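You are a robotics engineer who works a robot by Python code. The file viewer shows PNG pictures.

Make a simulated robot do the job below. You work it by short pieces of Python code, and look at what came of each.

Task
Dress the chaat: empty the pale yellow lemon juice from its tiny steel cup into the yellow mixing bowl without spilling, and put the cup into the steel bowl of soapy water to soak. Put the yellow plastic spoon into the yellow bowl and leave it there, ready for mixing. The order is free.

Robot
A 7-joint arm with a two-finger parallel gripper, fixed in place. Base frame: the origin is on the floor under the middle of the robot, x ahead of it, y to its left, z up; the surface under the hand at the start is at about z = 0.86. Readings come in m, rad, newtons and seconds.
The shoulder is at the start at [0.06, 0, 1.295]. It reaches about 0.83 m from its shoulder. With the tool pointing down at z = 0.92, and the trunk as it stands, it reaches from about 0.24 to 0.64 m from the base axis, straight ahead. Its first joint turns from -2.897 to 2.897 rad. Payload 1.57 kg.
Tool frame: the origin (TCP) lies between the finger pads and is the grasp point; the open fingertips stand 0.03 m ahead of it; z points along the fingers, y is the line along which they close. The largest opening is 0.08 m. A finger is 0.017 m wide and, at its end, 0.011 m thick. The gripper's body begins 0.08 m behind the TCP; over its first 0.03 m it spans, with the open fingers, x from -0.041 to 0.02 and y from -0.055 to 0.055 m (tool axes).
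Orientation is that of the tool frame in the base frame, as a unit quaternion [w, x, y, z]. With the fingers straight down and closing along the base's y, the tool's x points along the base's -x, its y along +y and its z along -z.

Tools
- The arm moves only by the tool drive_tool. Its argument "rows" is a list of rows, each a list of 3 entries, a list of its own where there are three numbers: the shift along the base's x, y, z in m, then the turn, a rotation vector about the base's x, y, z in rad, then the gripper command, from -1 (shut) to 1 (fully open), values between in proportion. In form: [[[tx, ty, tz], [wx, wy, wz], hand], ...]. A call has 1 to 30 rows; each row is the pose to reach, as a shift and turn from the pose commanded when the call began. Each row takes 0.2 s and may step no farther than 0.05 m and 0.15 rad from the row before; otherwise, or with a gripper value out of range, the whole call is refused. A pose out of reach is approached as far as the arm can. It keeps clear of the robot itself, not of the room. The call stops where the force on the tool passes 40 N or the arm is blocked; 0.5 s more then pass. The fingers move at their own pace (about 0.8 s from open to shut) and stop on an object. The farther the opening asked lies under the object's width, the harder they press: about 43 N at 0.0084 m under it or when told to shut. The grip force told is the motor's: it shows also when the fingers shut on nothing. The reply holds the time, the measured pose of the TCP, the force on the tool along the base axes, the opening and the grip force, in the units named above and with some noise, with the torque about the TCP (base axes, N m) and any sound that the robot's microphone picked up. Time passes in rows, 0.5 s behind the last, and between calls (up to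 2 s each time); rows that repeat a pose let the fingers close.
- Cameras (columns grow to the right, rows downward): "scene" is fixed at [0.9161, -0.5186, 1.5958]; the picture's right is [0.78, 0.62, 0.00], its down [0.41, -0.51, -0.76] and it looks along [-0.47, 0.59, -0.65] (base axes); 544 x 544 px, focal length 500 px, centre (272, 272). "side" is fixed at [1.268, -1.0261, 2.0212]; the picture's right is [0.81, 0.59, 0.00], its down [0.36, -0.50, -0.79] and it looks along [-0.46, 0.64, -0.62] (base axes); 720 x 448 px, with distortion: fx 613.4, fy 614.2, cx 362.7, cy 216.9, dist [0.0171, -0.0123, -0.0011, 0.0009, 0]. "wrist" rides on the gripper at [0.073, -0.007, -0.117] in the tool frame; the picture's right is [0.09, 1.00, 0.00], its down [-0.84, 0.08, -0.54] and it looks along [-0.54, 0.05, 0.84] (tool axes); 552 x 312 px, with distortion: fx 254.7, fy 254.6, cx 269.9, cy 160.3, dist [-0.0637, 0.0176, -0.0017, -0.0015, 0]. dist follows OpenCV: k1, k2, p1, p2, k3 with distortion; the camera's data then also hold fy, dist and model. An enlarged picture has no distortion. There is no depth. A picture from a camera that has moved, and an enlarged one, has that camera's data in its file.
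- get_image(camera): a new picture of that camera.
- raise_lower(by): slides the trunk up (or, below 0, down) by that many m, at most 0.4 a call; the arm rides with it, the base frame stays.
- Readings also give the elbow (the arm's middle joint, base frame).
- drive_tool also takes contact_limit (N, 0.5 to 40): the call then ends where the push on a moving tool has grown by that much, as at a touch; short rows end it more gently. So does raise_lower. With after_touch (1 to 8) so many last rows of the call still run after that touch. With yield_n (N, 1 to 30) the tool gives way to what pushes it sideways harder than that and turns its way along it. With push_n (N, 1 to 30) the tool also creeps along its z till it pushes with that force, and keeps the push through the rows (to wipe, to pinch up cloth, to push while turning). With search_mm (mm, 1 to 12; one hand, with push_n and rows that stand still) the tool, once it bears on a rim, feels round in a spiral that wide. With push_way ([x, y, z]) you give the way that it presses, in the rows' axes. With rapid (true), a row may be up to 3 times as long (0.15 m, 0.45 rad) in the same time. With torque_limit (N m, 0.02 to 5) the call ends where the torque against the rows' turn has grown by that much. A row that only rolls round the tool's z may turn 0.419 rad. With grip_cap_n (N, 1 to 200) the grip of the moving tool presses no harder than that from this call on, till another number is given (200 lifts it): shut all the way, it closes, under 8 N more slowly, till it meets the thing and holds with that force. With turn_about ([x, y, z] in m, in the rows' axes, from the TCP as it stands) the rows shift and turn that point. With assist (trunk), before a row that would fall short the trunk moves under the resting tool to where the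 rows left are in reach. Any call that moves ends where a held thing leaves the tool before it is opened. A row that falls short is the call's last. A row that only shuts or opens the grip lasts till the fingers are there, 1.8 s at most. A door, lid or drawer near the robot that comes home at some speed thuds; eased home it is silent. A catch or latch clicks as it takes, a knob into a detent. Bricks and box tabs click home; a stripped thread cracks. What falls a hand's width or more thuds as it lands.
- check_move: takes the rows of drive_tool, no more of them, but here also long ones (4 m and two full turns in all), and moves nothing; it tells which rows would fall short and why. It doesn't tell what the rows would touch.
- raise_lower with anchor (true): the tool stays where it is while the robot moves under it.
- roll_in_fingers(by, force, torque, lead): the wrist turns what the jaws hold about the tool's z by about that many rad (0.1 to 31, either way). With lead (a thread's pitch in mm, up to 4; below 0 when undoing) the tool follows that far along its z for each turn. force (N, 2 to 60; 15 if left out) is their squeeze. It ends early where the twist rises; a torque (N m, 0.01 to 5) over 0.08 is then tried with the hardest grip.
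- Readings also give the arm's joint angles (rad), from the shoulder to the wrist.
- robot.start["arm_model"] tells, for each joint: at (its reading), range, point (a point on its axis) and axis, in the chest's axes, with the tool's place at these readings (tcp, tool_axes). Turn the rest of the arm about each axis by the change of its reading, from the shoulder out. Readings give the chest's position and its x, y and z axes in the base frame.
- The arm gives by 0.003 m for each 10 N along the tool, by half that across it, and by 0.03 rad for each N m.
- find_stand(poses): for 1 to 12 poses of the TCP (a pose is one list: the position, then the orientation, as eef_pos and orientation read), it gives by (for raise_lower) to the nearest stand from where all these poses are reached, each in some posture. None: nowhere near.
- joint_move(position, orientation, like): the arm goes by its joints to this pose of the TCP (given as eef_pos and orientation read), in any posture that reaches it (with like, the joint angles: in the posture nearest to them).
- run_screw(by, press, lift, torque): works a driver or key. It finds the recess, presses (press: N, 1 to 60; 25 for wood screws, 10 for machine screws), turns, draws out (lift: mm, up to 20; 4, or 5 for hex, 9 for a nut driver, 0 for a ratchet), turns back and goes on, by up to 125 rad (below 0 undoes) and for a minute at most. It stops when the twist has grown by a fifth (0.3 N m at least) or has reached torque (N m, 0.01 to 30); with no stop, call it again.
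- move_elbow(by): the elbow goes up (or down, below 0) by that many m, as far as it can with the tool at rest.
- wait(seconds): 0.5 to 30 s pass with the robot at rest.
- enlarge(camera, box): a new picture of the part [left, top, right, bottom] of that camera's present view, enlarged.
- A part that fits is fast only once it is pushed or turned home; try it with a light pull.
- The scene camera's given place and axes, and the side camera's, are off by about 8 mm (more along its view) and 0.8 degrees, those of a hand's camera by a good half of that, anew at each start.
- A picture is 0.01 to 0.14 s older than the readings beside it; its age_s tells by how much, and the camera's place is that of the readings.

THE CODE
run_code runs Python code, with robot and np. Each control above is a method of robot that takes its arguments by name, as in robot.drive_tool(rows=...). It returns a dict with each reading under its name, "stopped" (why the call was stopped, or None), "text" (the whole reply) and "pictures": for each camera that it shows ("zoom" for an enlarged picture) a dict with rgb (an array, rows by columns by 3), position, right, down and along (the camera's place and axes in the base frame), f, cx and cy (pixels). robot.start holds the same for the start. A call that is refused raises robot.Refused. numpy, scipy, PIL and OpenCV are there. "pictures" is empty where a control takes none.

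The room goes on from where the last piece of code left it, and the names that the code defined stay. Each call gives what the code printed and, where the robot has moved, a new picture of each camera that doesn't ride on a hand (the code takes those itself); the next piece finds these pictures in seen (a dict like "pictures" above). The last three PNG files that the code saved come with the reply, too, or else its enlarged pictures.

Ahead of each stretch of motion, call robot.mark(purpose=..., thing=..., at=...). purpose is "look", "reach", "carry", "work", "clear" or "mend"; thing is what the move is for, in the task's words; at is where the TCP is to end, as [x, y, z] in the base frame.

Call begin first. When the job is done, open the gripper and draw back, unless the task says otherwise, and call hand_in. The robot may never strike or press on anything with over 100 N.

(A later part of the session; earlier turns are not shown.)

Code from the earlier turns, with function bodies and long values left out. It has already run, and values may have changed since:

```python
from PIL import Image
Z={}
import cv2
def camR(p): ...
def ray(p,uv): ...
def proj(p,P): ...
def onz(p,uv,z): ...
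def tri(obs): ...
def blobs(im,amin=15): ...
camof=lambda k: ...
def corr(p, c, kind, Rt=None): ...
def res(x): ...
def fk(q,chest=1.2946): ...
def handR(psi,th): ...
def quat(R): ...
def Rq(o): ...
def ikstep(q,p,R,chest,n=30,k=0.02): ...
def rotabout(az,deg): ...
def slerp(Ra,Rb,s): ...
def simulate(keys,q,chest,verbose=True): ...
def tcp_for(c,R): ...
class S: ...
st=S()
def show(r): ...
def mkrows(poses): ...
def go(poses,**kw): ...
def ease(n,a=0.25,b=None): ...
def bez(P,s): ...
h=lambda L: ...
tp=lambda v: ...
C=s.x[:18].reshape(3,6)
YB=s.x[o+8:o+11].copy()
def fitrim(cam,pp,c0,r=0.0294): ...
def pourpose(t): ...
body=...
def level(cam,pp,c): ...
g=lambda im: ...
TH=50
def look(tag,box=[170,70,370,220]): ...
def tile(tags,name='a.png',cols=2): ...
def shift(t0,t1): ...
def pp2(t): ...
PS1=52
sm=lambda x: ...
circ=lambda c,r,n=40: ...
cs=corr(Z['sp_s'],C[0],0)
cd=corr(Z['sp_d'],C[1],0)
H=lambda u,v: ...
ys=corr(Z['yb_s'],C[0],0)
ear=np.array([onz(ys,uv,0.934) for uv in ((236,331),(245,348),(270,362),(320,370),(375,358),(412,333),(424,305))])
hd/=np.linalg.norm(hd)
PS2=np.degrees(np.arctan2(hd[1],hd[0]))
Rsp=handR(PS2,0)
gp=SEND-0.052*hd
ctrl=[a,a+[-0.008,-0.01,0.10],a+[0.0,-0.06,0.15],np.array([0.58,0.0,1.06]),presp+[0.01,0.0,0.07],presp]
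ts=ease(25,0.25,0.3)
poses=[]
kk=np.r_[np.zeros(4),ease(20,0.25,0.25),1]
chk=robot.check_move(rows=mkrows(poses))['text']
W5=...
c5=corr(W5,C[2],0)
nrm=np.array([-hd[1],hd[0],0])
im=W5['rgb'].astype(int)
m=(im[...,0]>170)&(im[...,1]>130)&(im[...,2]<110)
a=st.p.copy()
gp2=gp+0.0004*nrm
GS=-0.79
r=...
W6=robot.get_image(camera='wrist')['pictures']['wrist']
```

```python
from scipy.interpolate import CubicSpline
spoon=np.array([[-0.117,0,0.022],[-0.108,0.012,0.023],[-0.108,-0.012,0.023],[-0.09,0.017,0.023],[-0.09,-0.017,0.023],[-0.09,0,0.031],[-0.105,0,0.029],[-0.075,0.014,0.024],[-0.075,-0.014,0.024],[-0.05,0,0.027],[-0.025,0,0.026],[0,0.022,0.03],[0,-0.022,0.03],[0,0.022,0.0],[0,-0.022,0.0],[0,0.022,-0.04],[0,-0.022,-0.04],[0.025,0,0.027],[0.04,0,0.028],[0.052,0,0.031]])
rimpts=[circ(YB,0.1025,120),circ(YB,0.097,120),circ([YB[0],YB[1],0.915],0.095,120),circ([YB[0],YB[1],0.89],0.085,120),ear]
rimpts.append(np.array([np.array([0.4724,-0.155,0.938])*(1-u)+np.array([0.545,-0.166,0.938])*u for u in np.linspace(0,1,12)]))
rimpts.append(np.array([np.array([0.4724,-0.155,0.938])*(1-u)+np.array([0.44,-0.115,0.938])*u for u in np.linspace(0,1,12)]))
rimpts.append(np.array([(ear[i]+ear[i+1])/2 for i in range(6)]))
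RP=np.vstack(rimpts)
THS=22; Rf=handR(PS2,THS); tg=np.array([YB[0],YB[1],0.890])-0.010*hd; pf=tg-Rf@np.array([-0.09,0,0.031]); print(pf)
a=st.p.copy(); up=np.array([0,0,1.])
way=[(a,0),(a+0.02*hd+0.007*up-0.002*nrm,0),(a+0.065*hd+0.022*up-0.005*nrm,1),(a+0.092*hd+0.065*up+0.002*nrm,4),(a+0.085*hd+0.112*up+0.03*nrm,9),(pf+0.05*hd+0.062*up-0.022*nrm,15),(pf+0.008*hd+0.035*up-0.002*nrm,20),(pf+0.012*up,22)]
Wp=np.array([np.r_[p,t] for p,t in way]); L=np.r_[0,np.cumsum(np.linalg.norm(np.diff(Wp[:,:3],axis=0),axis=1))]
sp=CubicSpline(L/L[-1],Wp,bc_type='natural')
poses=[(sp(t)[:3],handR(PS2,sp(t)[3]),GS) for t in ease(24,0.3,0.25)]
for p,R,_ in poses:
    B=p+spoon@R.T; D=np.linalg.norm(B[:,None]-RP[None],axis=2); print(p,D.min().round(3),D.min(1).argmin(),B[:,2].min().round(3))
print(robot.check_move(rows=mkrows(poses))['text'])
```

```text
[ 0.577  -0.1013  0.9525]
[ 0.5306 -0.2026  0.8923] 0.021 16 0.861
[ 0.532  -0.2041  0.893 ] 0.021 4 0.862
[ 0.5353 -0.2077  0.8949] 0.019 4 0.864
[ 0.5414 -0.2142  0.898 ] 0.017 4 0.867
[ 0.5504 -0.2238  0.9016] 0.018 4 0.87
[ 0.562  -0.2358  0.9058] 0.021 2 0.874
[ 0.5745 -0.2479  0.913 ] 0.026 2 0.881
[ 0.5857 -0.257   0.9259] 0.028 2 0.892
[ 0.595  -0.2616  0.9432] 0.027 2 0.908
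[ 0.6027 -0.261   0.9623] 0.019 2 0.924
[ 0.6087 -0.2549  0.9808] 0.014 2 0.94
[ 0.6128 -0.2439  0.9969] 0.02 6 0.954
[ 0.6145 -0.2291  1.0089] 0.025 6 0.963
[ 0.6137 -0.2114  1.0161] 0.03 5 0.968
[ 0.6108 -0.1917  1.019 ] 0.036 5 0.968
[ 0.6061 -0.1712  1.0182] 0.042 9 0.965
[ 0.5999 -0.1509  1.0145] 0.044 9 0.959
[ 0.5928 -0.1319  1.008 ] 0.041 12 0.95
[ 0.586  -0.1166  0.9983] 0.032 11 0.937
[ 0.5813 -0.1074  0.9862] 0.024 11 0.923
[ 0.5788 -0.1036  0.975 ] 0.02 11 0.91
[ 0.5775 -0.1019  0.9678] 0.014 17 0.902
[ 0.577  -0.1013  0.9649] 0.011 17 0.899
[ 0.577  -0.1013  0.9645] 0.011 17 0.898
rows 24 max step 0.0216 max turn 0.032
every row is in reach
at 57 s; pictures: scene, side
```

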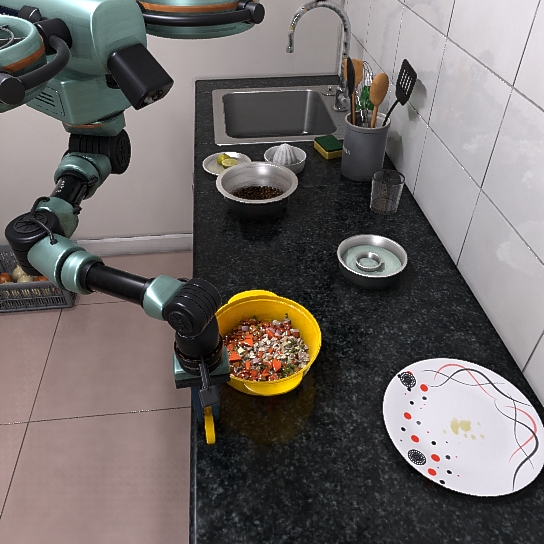

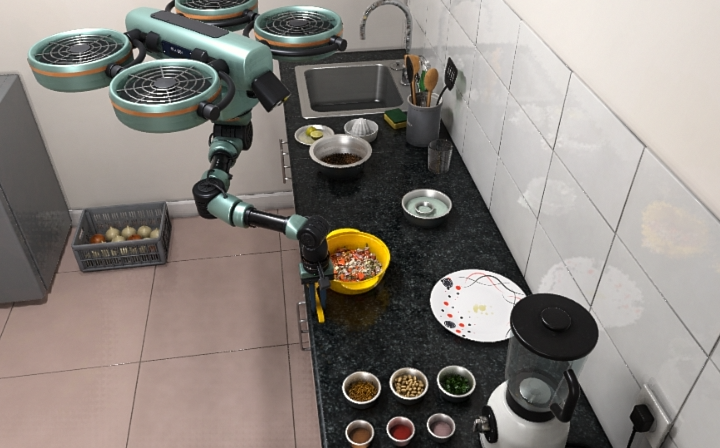

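```python
robot.mark(purpose='carry',thing='yellow plastic spoon into the yellow bowl',at=[float(v) for v in pf])
a0=st.p.copy(); b=a0+0.085*hd+0.028*up-0.004*nrm
poses=[(bez([a0,a0+0.015*hd+0.012*up-0.002*nrm,b-0.015*hd-0.014*up,b],t),Rsp,GS) for t in ease(9,0.45)]
print([np.linalg.norm((p+spoon@R.T)[:,None]-RP[None],axis=2).min().round(3) for p,R,_ in poses])
r=go(poses); look('t1',[190,40,350,260])
A=Z['t0_w']['rgb'][:,200:360]; B=Z['t1_w']['rgb'][:,200:360]
Image.fromarray(np.hstack([A,B,(A//2+B//2)])).resize((1200,788),Image.LANCZOS).save('a.png')
```

```text
[np.float64(0.021), np.float64(0.019), np.float64(0.016), np.float64(0.017), np.float64(0.021), np.float64(0.029), np.float64(0.032), np.float64(0.032), np.float64(0.032)]
rows 9 max step 0.0216 max turn 0
stopped None t 59.2 pos [0.5917, -0.2601, 0.9205] q [-0.001, 0.936, -0.353, -0.001] F [-0.4, 0.1, -0.1] T [-0.02, -0.04, -0.01] w 0.0118 14.4
  joints [0.738, 1.6, -1.511, 0.564, -1.602, 1.628, 0.546] elbow [0.3013, -0.1767, 1.1295] chest [0.0006, -0.0001, 1.1173]
  err mm [0.1225 1.5195 0.3   ] deg [0.1476 0.0667 0.0628]
at 59 s; pictures: scene, side, a.png
```

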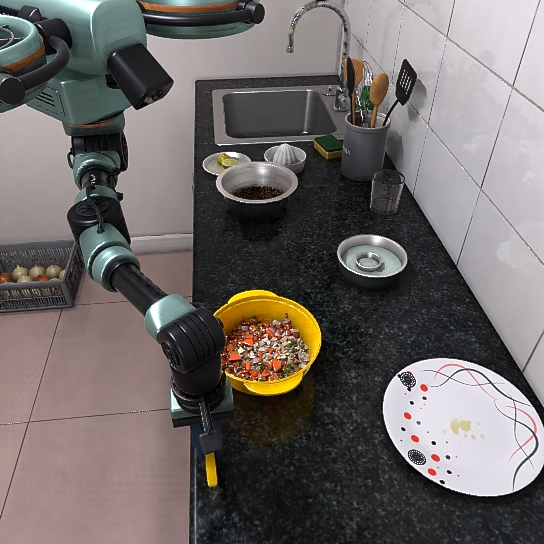

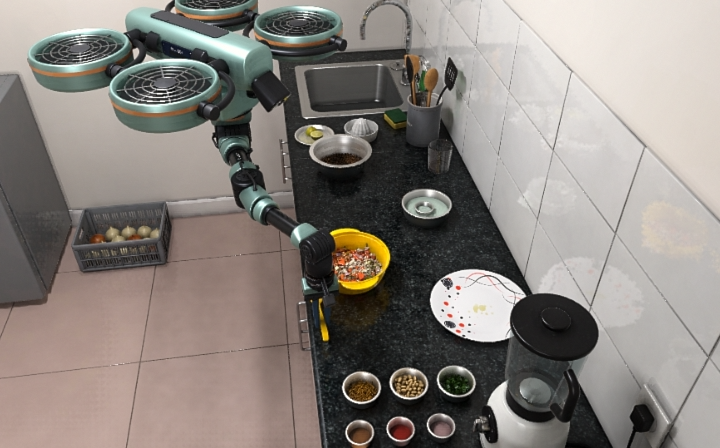

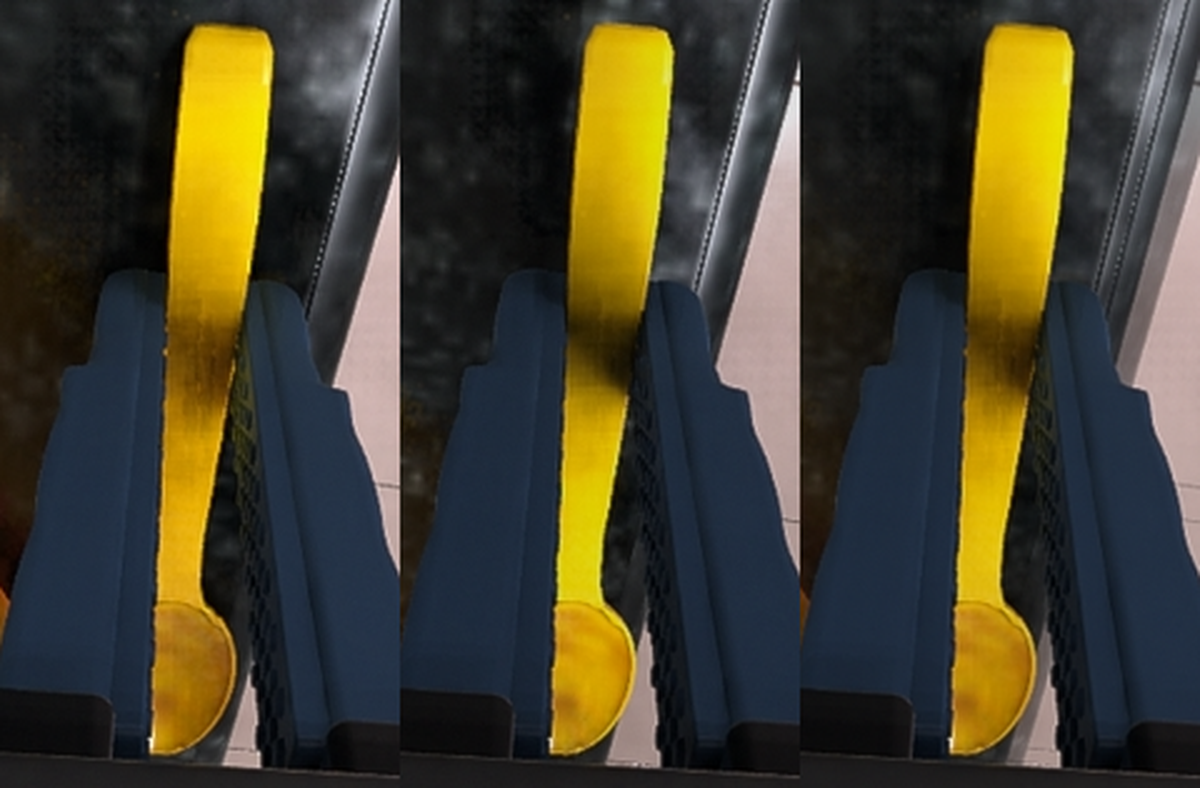

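```python
a=st.p.copy(); e_=pf+0.012*up
ctrl=[a,a+0.10*up+0.008*hd,a+0.135*up+0.02*nrm,e_+0.075*up+0.02*hd-0.01*nrm,e_]
poses=[(bez(ctrl,t),handR(PS2,THS*t),GS) for t in ease(18,0.25,0.35)]
D=[np.linalg.norm((p+spoon@R.T)[:,None]-RP[None],axis=2).min().round(3) for p,R,_ in poses]; print([float(x) for x in D])
chk=robot.check_move(rows=mkrows(poses))['text']; print(chk)
if chk=='every row is in reach' and min(D[:12])>0.014:
    robot.mark(purpose='carry',thing='yellow plastic spoon into the yellow bowl',at=[float(v) for v in pf])
    r=go(poses)
    W7=robot.get_image(camera='wrist')['pictures']['wrist']
    Image.fromarray(W7['rgb']).resize((1104,624),Image.LANCZOS).save('c.png')
    Z['u_s']=robot.enlarge(camera='scene',box=[185,270,345,430])['pictures']['zoom']
    Image.fromarray(Z['u_s']['rgb']).resize((816,816),Image.LANCZOS).save('b.png')
```

```text
[0.031, 0.029, 0.027, 0.019, 0.024, 0.033, 0.037, 0.041, 0.043, 0.047, 0.049, 0.046, 0.035, 0.024, 0.02, 0.014, 0.011, 0.011]
rows 18 max step 0.0227 max turn 0.03
every row is in reach
rows 18 max step 0.0227 max turn 0.03
stopped None t 63.0 pos [0.5768, -0.1015, 0.9642] q [0.068, 0.918, -0.348, 0.176] F [-0.1, -0.1, -0.3] T [0.0, -0.01, 0.0] w 0.0118 14.0
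  joints [0.908, 1.719, -1.546, 1.604, -1.796, 1.538, 1.426] elbow [0.2661, -0.2139, 1.1622] chest [-0.0009, 0.0007, 1.1169]
  err mm [-0.1549 -0.2424 -0.2573] deg [ 0.0596  0.2711 -0.1587]
at 63 s; pictures: scene, side, c.png, b.png
```

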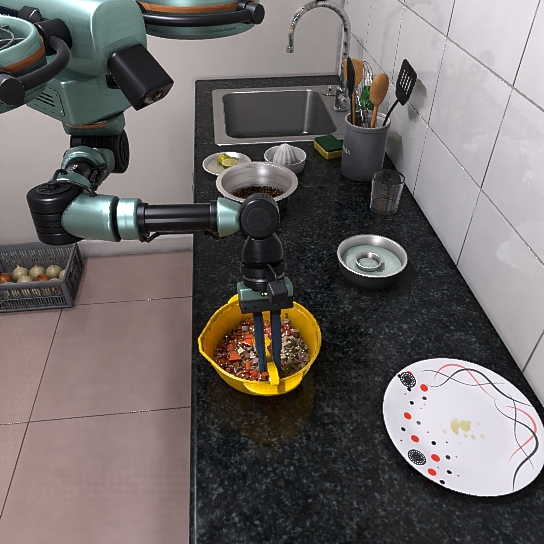

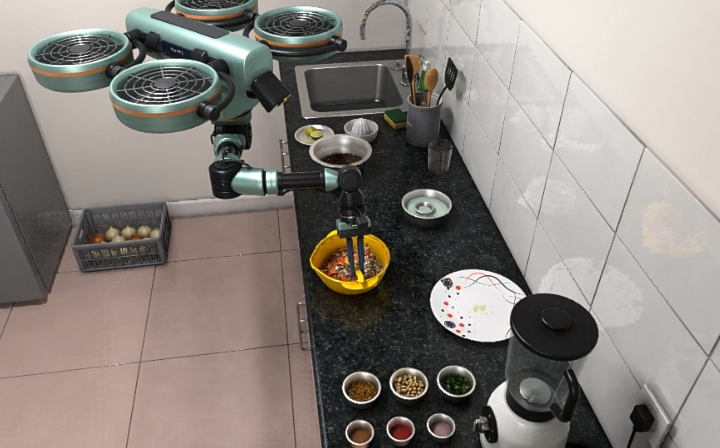

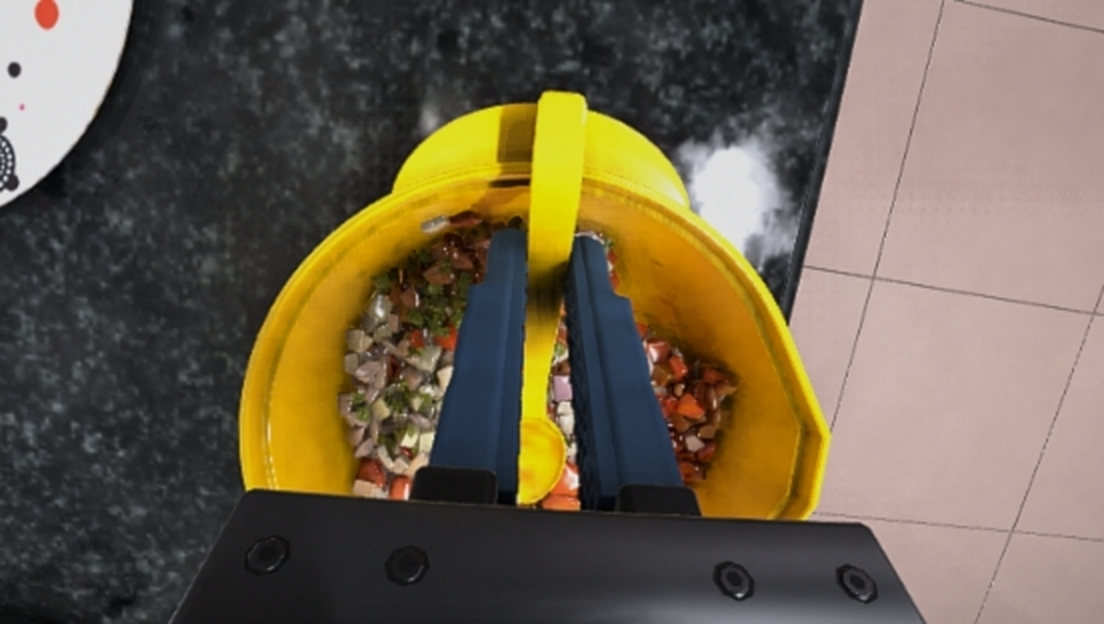

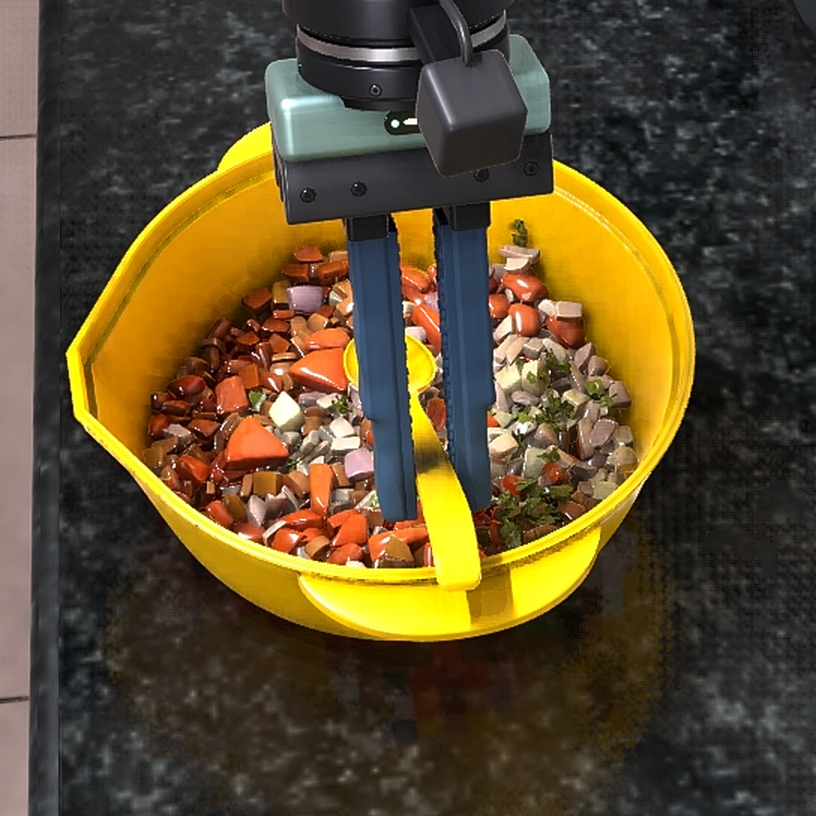

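```python
a=st.p.copy(); tgt=a-0.017*up
r=go([(a+(tgt-a)*t,Rf,GS) for t in np.linspace(0,1,9)[1:]],contact_limit=2)
W8=robot.get_image(camera='wrist')['pictures']['wrist']
Image.fromarray(W8['rgb']).resize((1104,624),Image.LANCZOS).save('c.png')
Z['u2_s']=robot.enlarge(camera='scene',box=[185,270,345,430])['pictures']['zoom']
Image.fromarray(Z['u2_s']['rgb']).resize((816,816),Image.LANCZOS).save('b.png')
```

```text
rows 8 max step 0.0021 max turn 0
stopped stopped in row 8: the force on the tool changed by as much as was asked; the commanded pose now lies on the row's line, as far along as the tool got t 65.3 pos [0.5782, -0.1013, 0.9493] q [0.068, 0.919, -0.348, 0.175] F [-0.1, 0.2, 0.0] T [0.0, 0.03, 0.02] w 0.0117 14.3
  joints [0.909, 1.698, -1.569, 1.607, -1.817, 1.517, 1.435] elbow [0.2668, -0.2193, 1.1569] chest [-0.001, 0.0007, 1.1169]
  err mm [0. 0. 0.] deg [0. 0. 0.]
  ! stopped in row 8: the force on the tool changed by as much as was asked; the commanded pose now lies on the row's line, as far along as the tool got
at 66 s; pictures: scene, side, c.png, b.png
```

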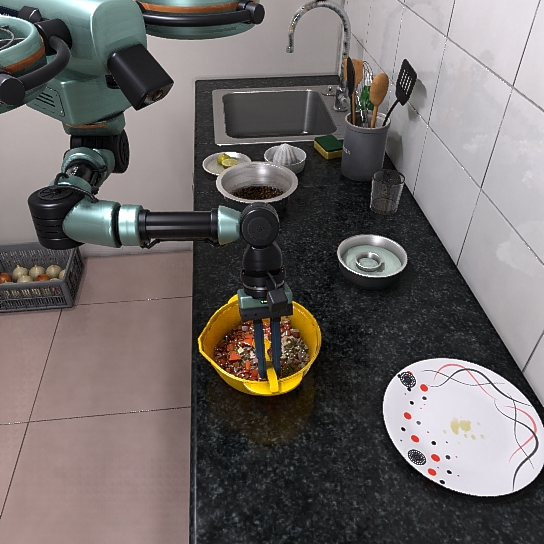

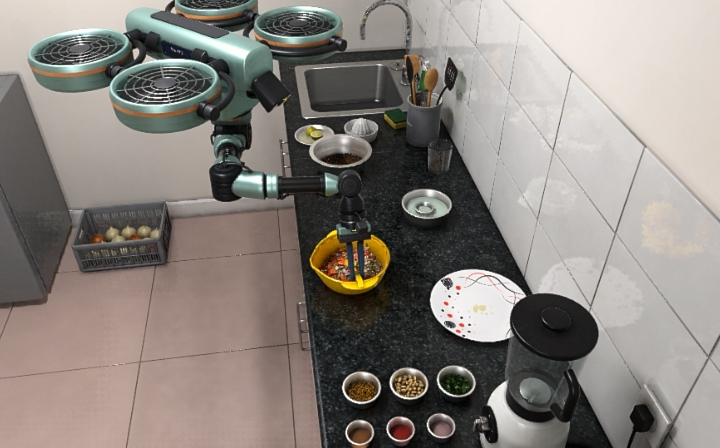

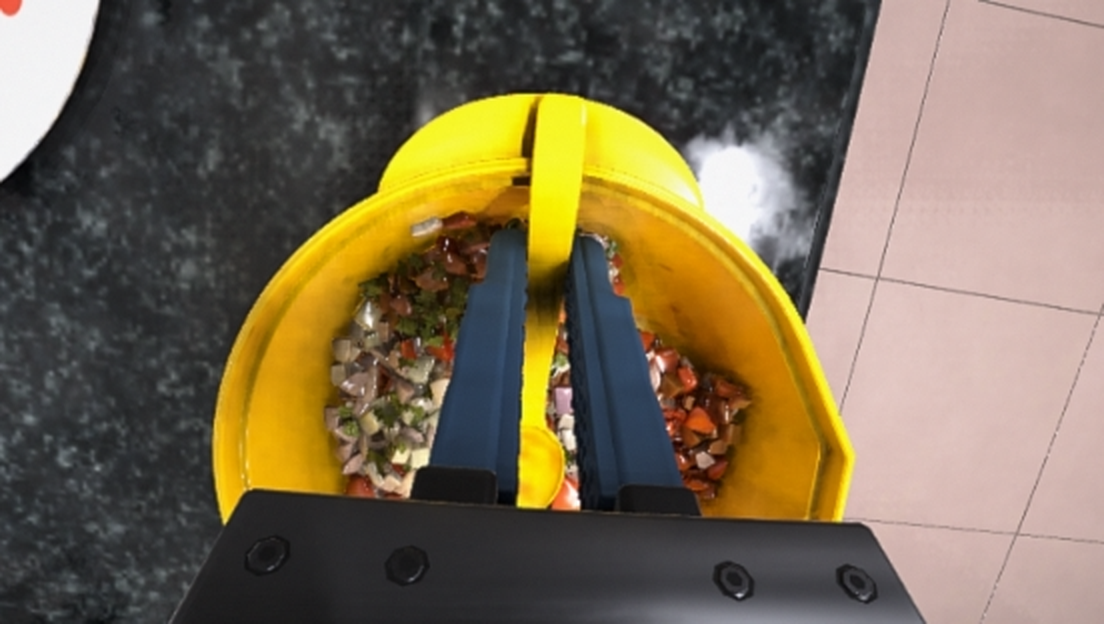

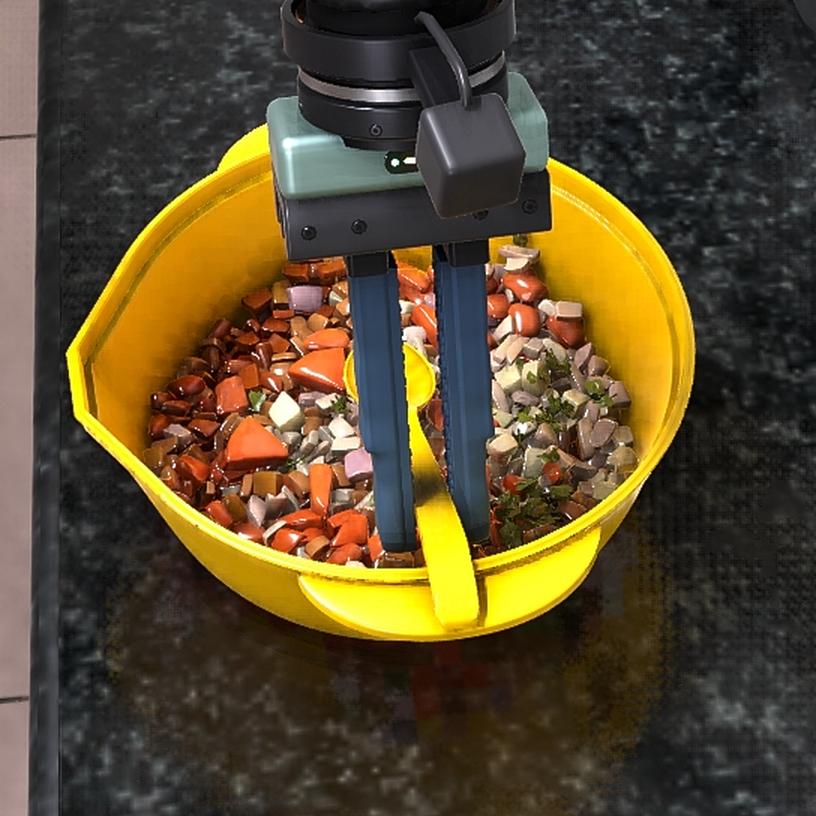

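```python
a=st.p.copy(); Ra=st.R.copy(); end=a+np.array([-0.05,0.05,0.19])
robot.mark(purpose='clear',thing='yellow plastic spoon in the yellow bowl',at=[float(v) for v in end])
go([(a,Ra,-0.3)])
ts=ease(12,0.4,0.35)
poses=[(bez([a,a-0.08*Ra[:,2],end],t),Ra,-0.3 if t<0.3 else 1) for t in ts]
chk=robot.check_move(rows=mkrows(poses))['text']; print(chk)
if chk=='every row is in reach':
    go(poses)
W9=robot.get_image(camera='wrist')['pictures']['wrist']
Image.fromarray(W9['rgb']).resize((1104,624),Image.LANCZOS).save('c.png')
Z['v_s']=robot.enlarge(camera='scene',box=[185,270,345,430])['pictures']['zoom']
Image.fromarray(Z['v_s']['rgb']).resize((816,816),Image.LANCZOS).save('b.png')
Z['v2_s']=robot.enlarge(camera='scene',box=[322,190,492,360])['pictures']['zoom']
Image.fromarray(Z['v2_s']['rgb']).resize((816,816),Image.LANCZOS).save('a.png')
```

```text
rows 1 max step 0 max turn 0
stopped None t 66.8 pos [0.5781, -0.1012, 0.9493] q [0.07, 0.918, -0.348, 0.179] F [0.3, -1.1, 0.0] T [-0.01, 0.04, 0.01] w 0.0276 0.1
  joints [0.909, 1.7, -1.573, 1.616, -1.824, 1.515, 1.442] elbow [0.2668, -0.2193, 1.1569] chest [-0.001, 0.0007, 1.1169]
  err mm [-0.1  0.1  0. ] deg [-0.3776 -0.3612 -0.0488]
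rows 12 max step 0.0291 max turn 0
every row is in reach
rows 12 max step 0.0291 max turn 0
stopped None t 69.4 pos [0.5261, -0.051, 1.1405] q [0.066, 0.919, -0.347, 0.175] F [-0.7, 0.7, 0.6] T [-0.01, 0.01, -0.01] w 0.0798 0.1
  joints [0.85, 1.932, -1.187, 1.578, -1.583, 1.908, 1.456] elbow [0.2649, -0.1887, 1.2353] chest [-0.001, 0.0007, 1.1166]
  err mm [-2.1  0.3  1.2] deg [ 0.1905 -0.0719  0.1454]
at 69 s; pictures: scene, side, c.png, b.png, a.png
```

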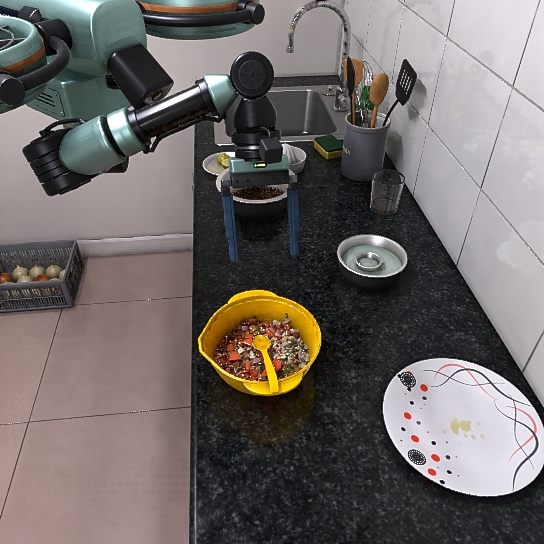

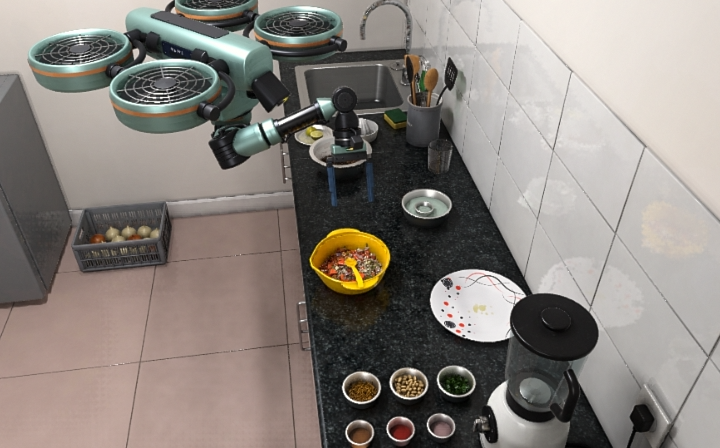

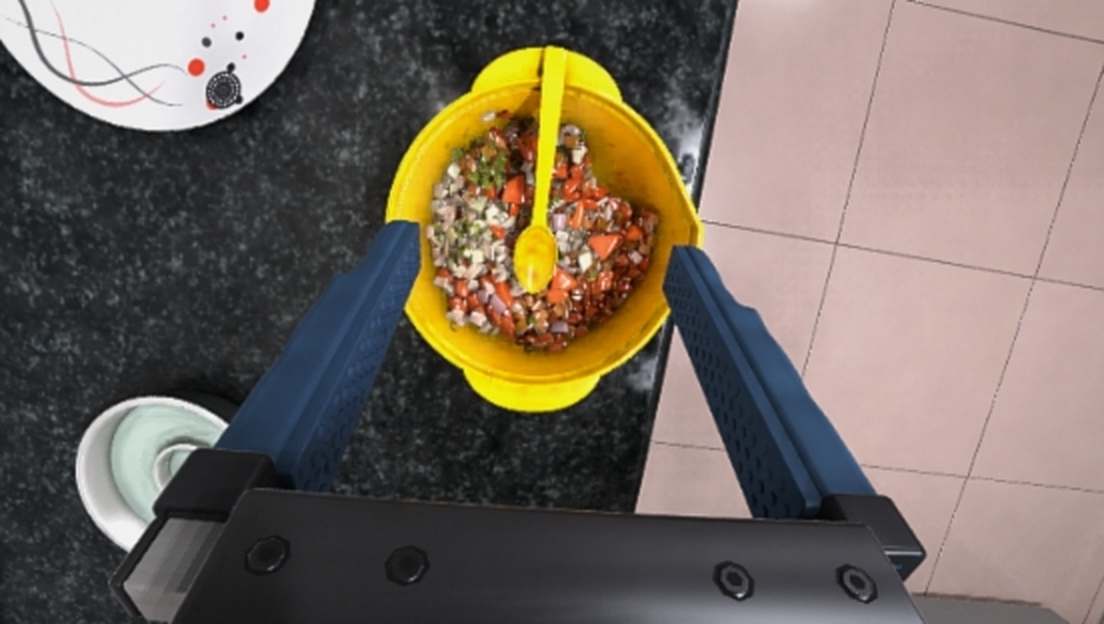

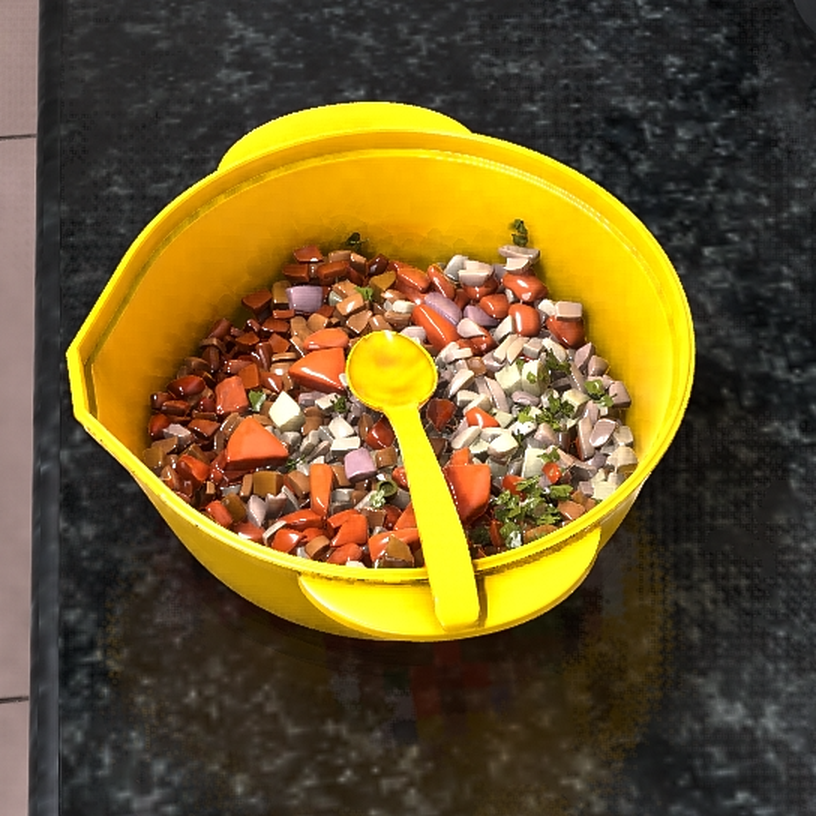

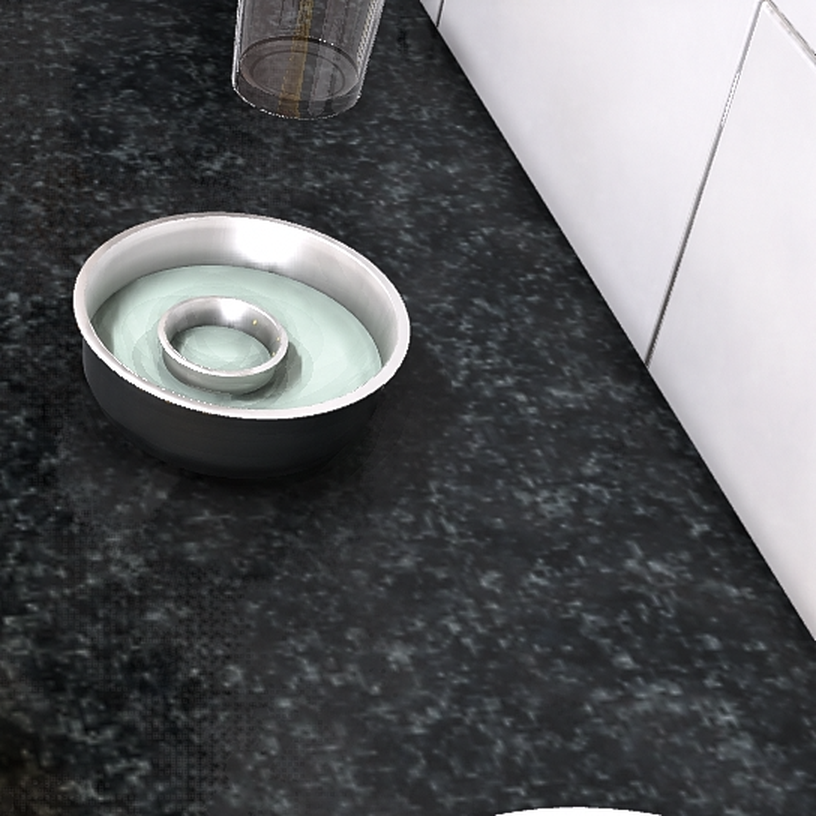

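```python
c9=corr(W9,C[2],0); vs=corr(Z['v_s'],C[0],0); k=544/816
print('neck',tri([(c9,H(539,224)),(vs,(401*k,404*k))]),'tip',tri([(c9,H(535,292)),(vs,(385*k,331*k))]),'end',tri([(c9,H(555,47)),(vs,(459*k,627*k))]))
out=[]
for cam in('scene','side'):
    A=robot.start['pictures'][cam]['rgb'].astype(float); B=robot.get_image(camera=cam)['pictures'][cam]['rgb'].astype(float)
    d_=np.abs(cv2.GaussianBlur(A,(5,5),1.2)-cv2.GaussianBlur(B*A.mean()/B.mean(),(5,5),1.2)).max(2)
    Image.fromarray(np.clip(d_*4,0,255).astype(np.uint8)).save(cam+'_diff.png')
```

```text
neck (array([ 0.5381, -0.0657,  0.9121]), [0.0005, 0.0005]) tip (array([ 0.5003, -0.0323,  0.8948]), [0.0017, 0.0017]) end (array([ 0.6212, -0.1387,  0.9352]), [0.0007, 0.0007])
at 69 s; pictures: scene_diff.png, side_diff.png
```

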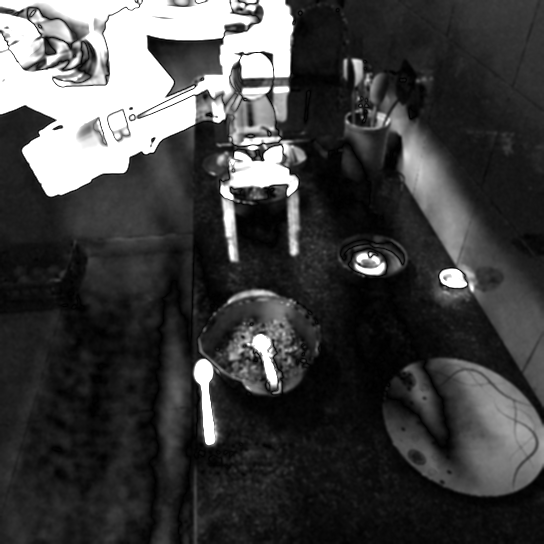

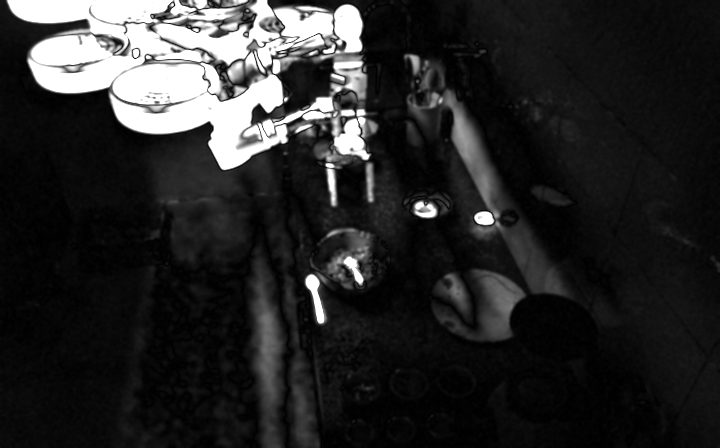

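Request:
hand_in()

```text
Handed in.
```

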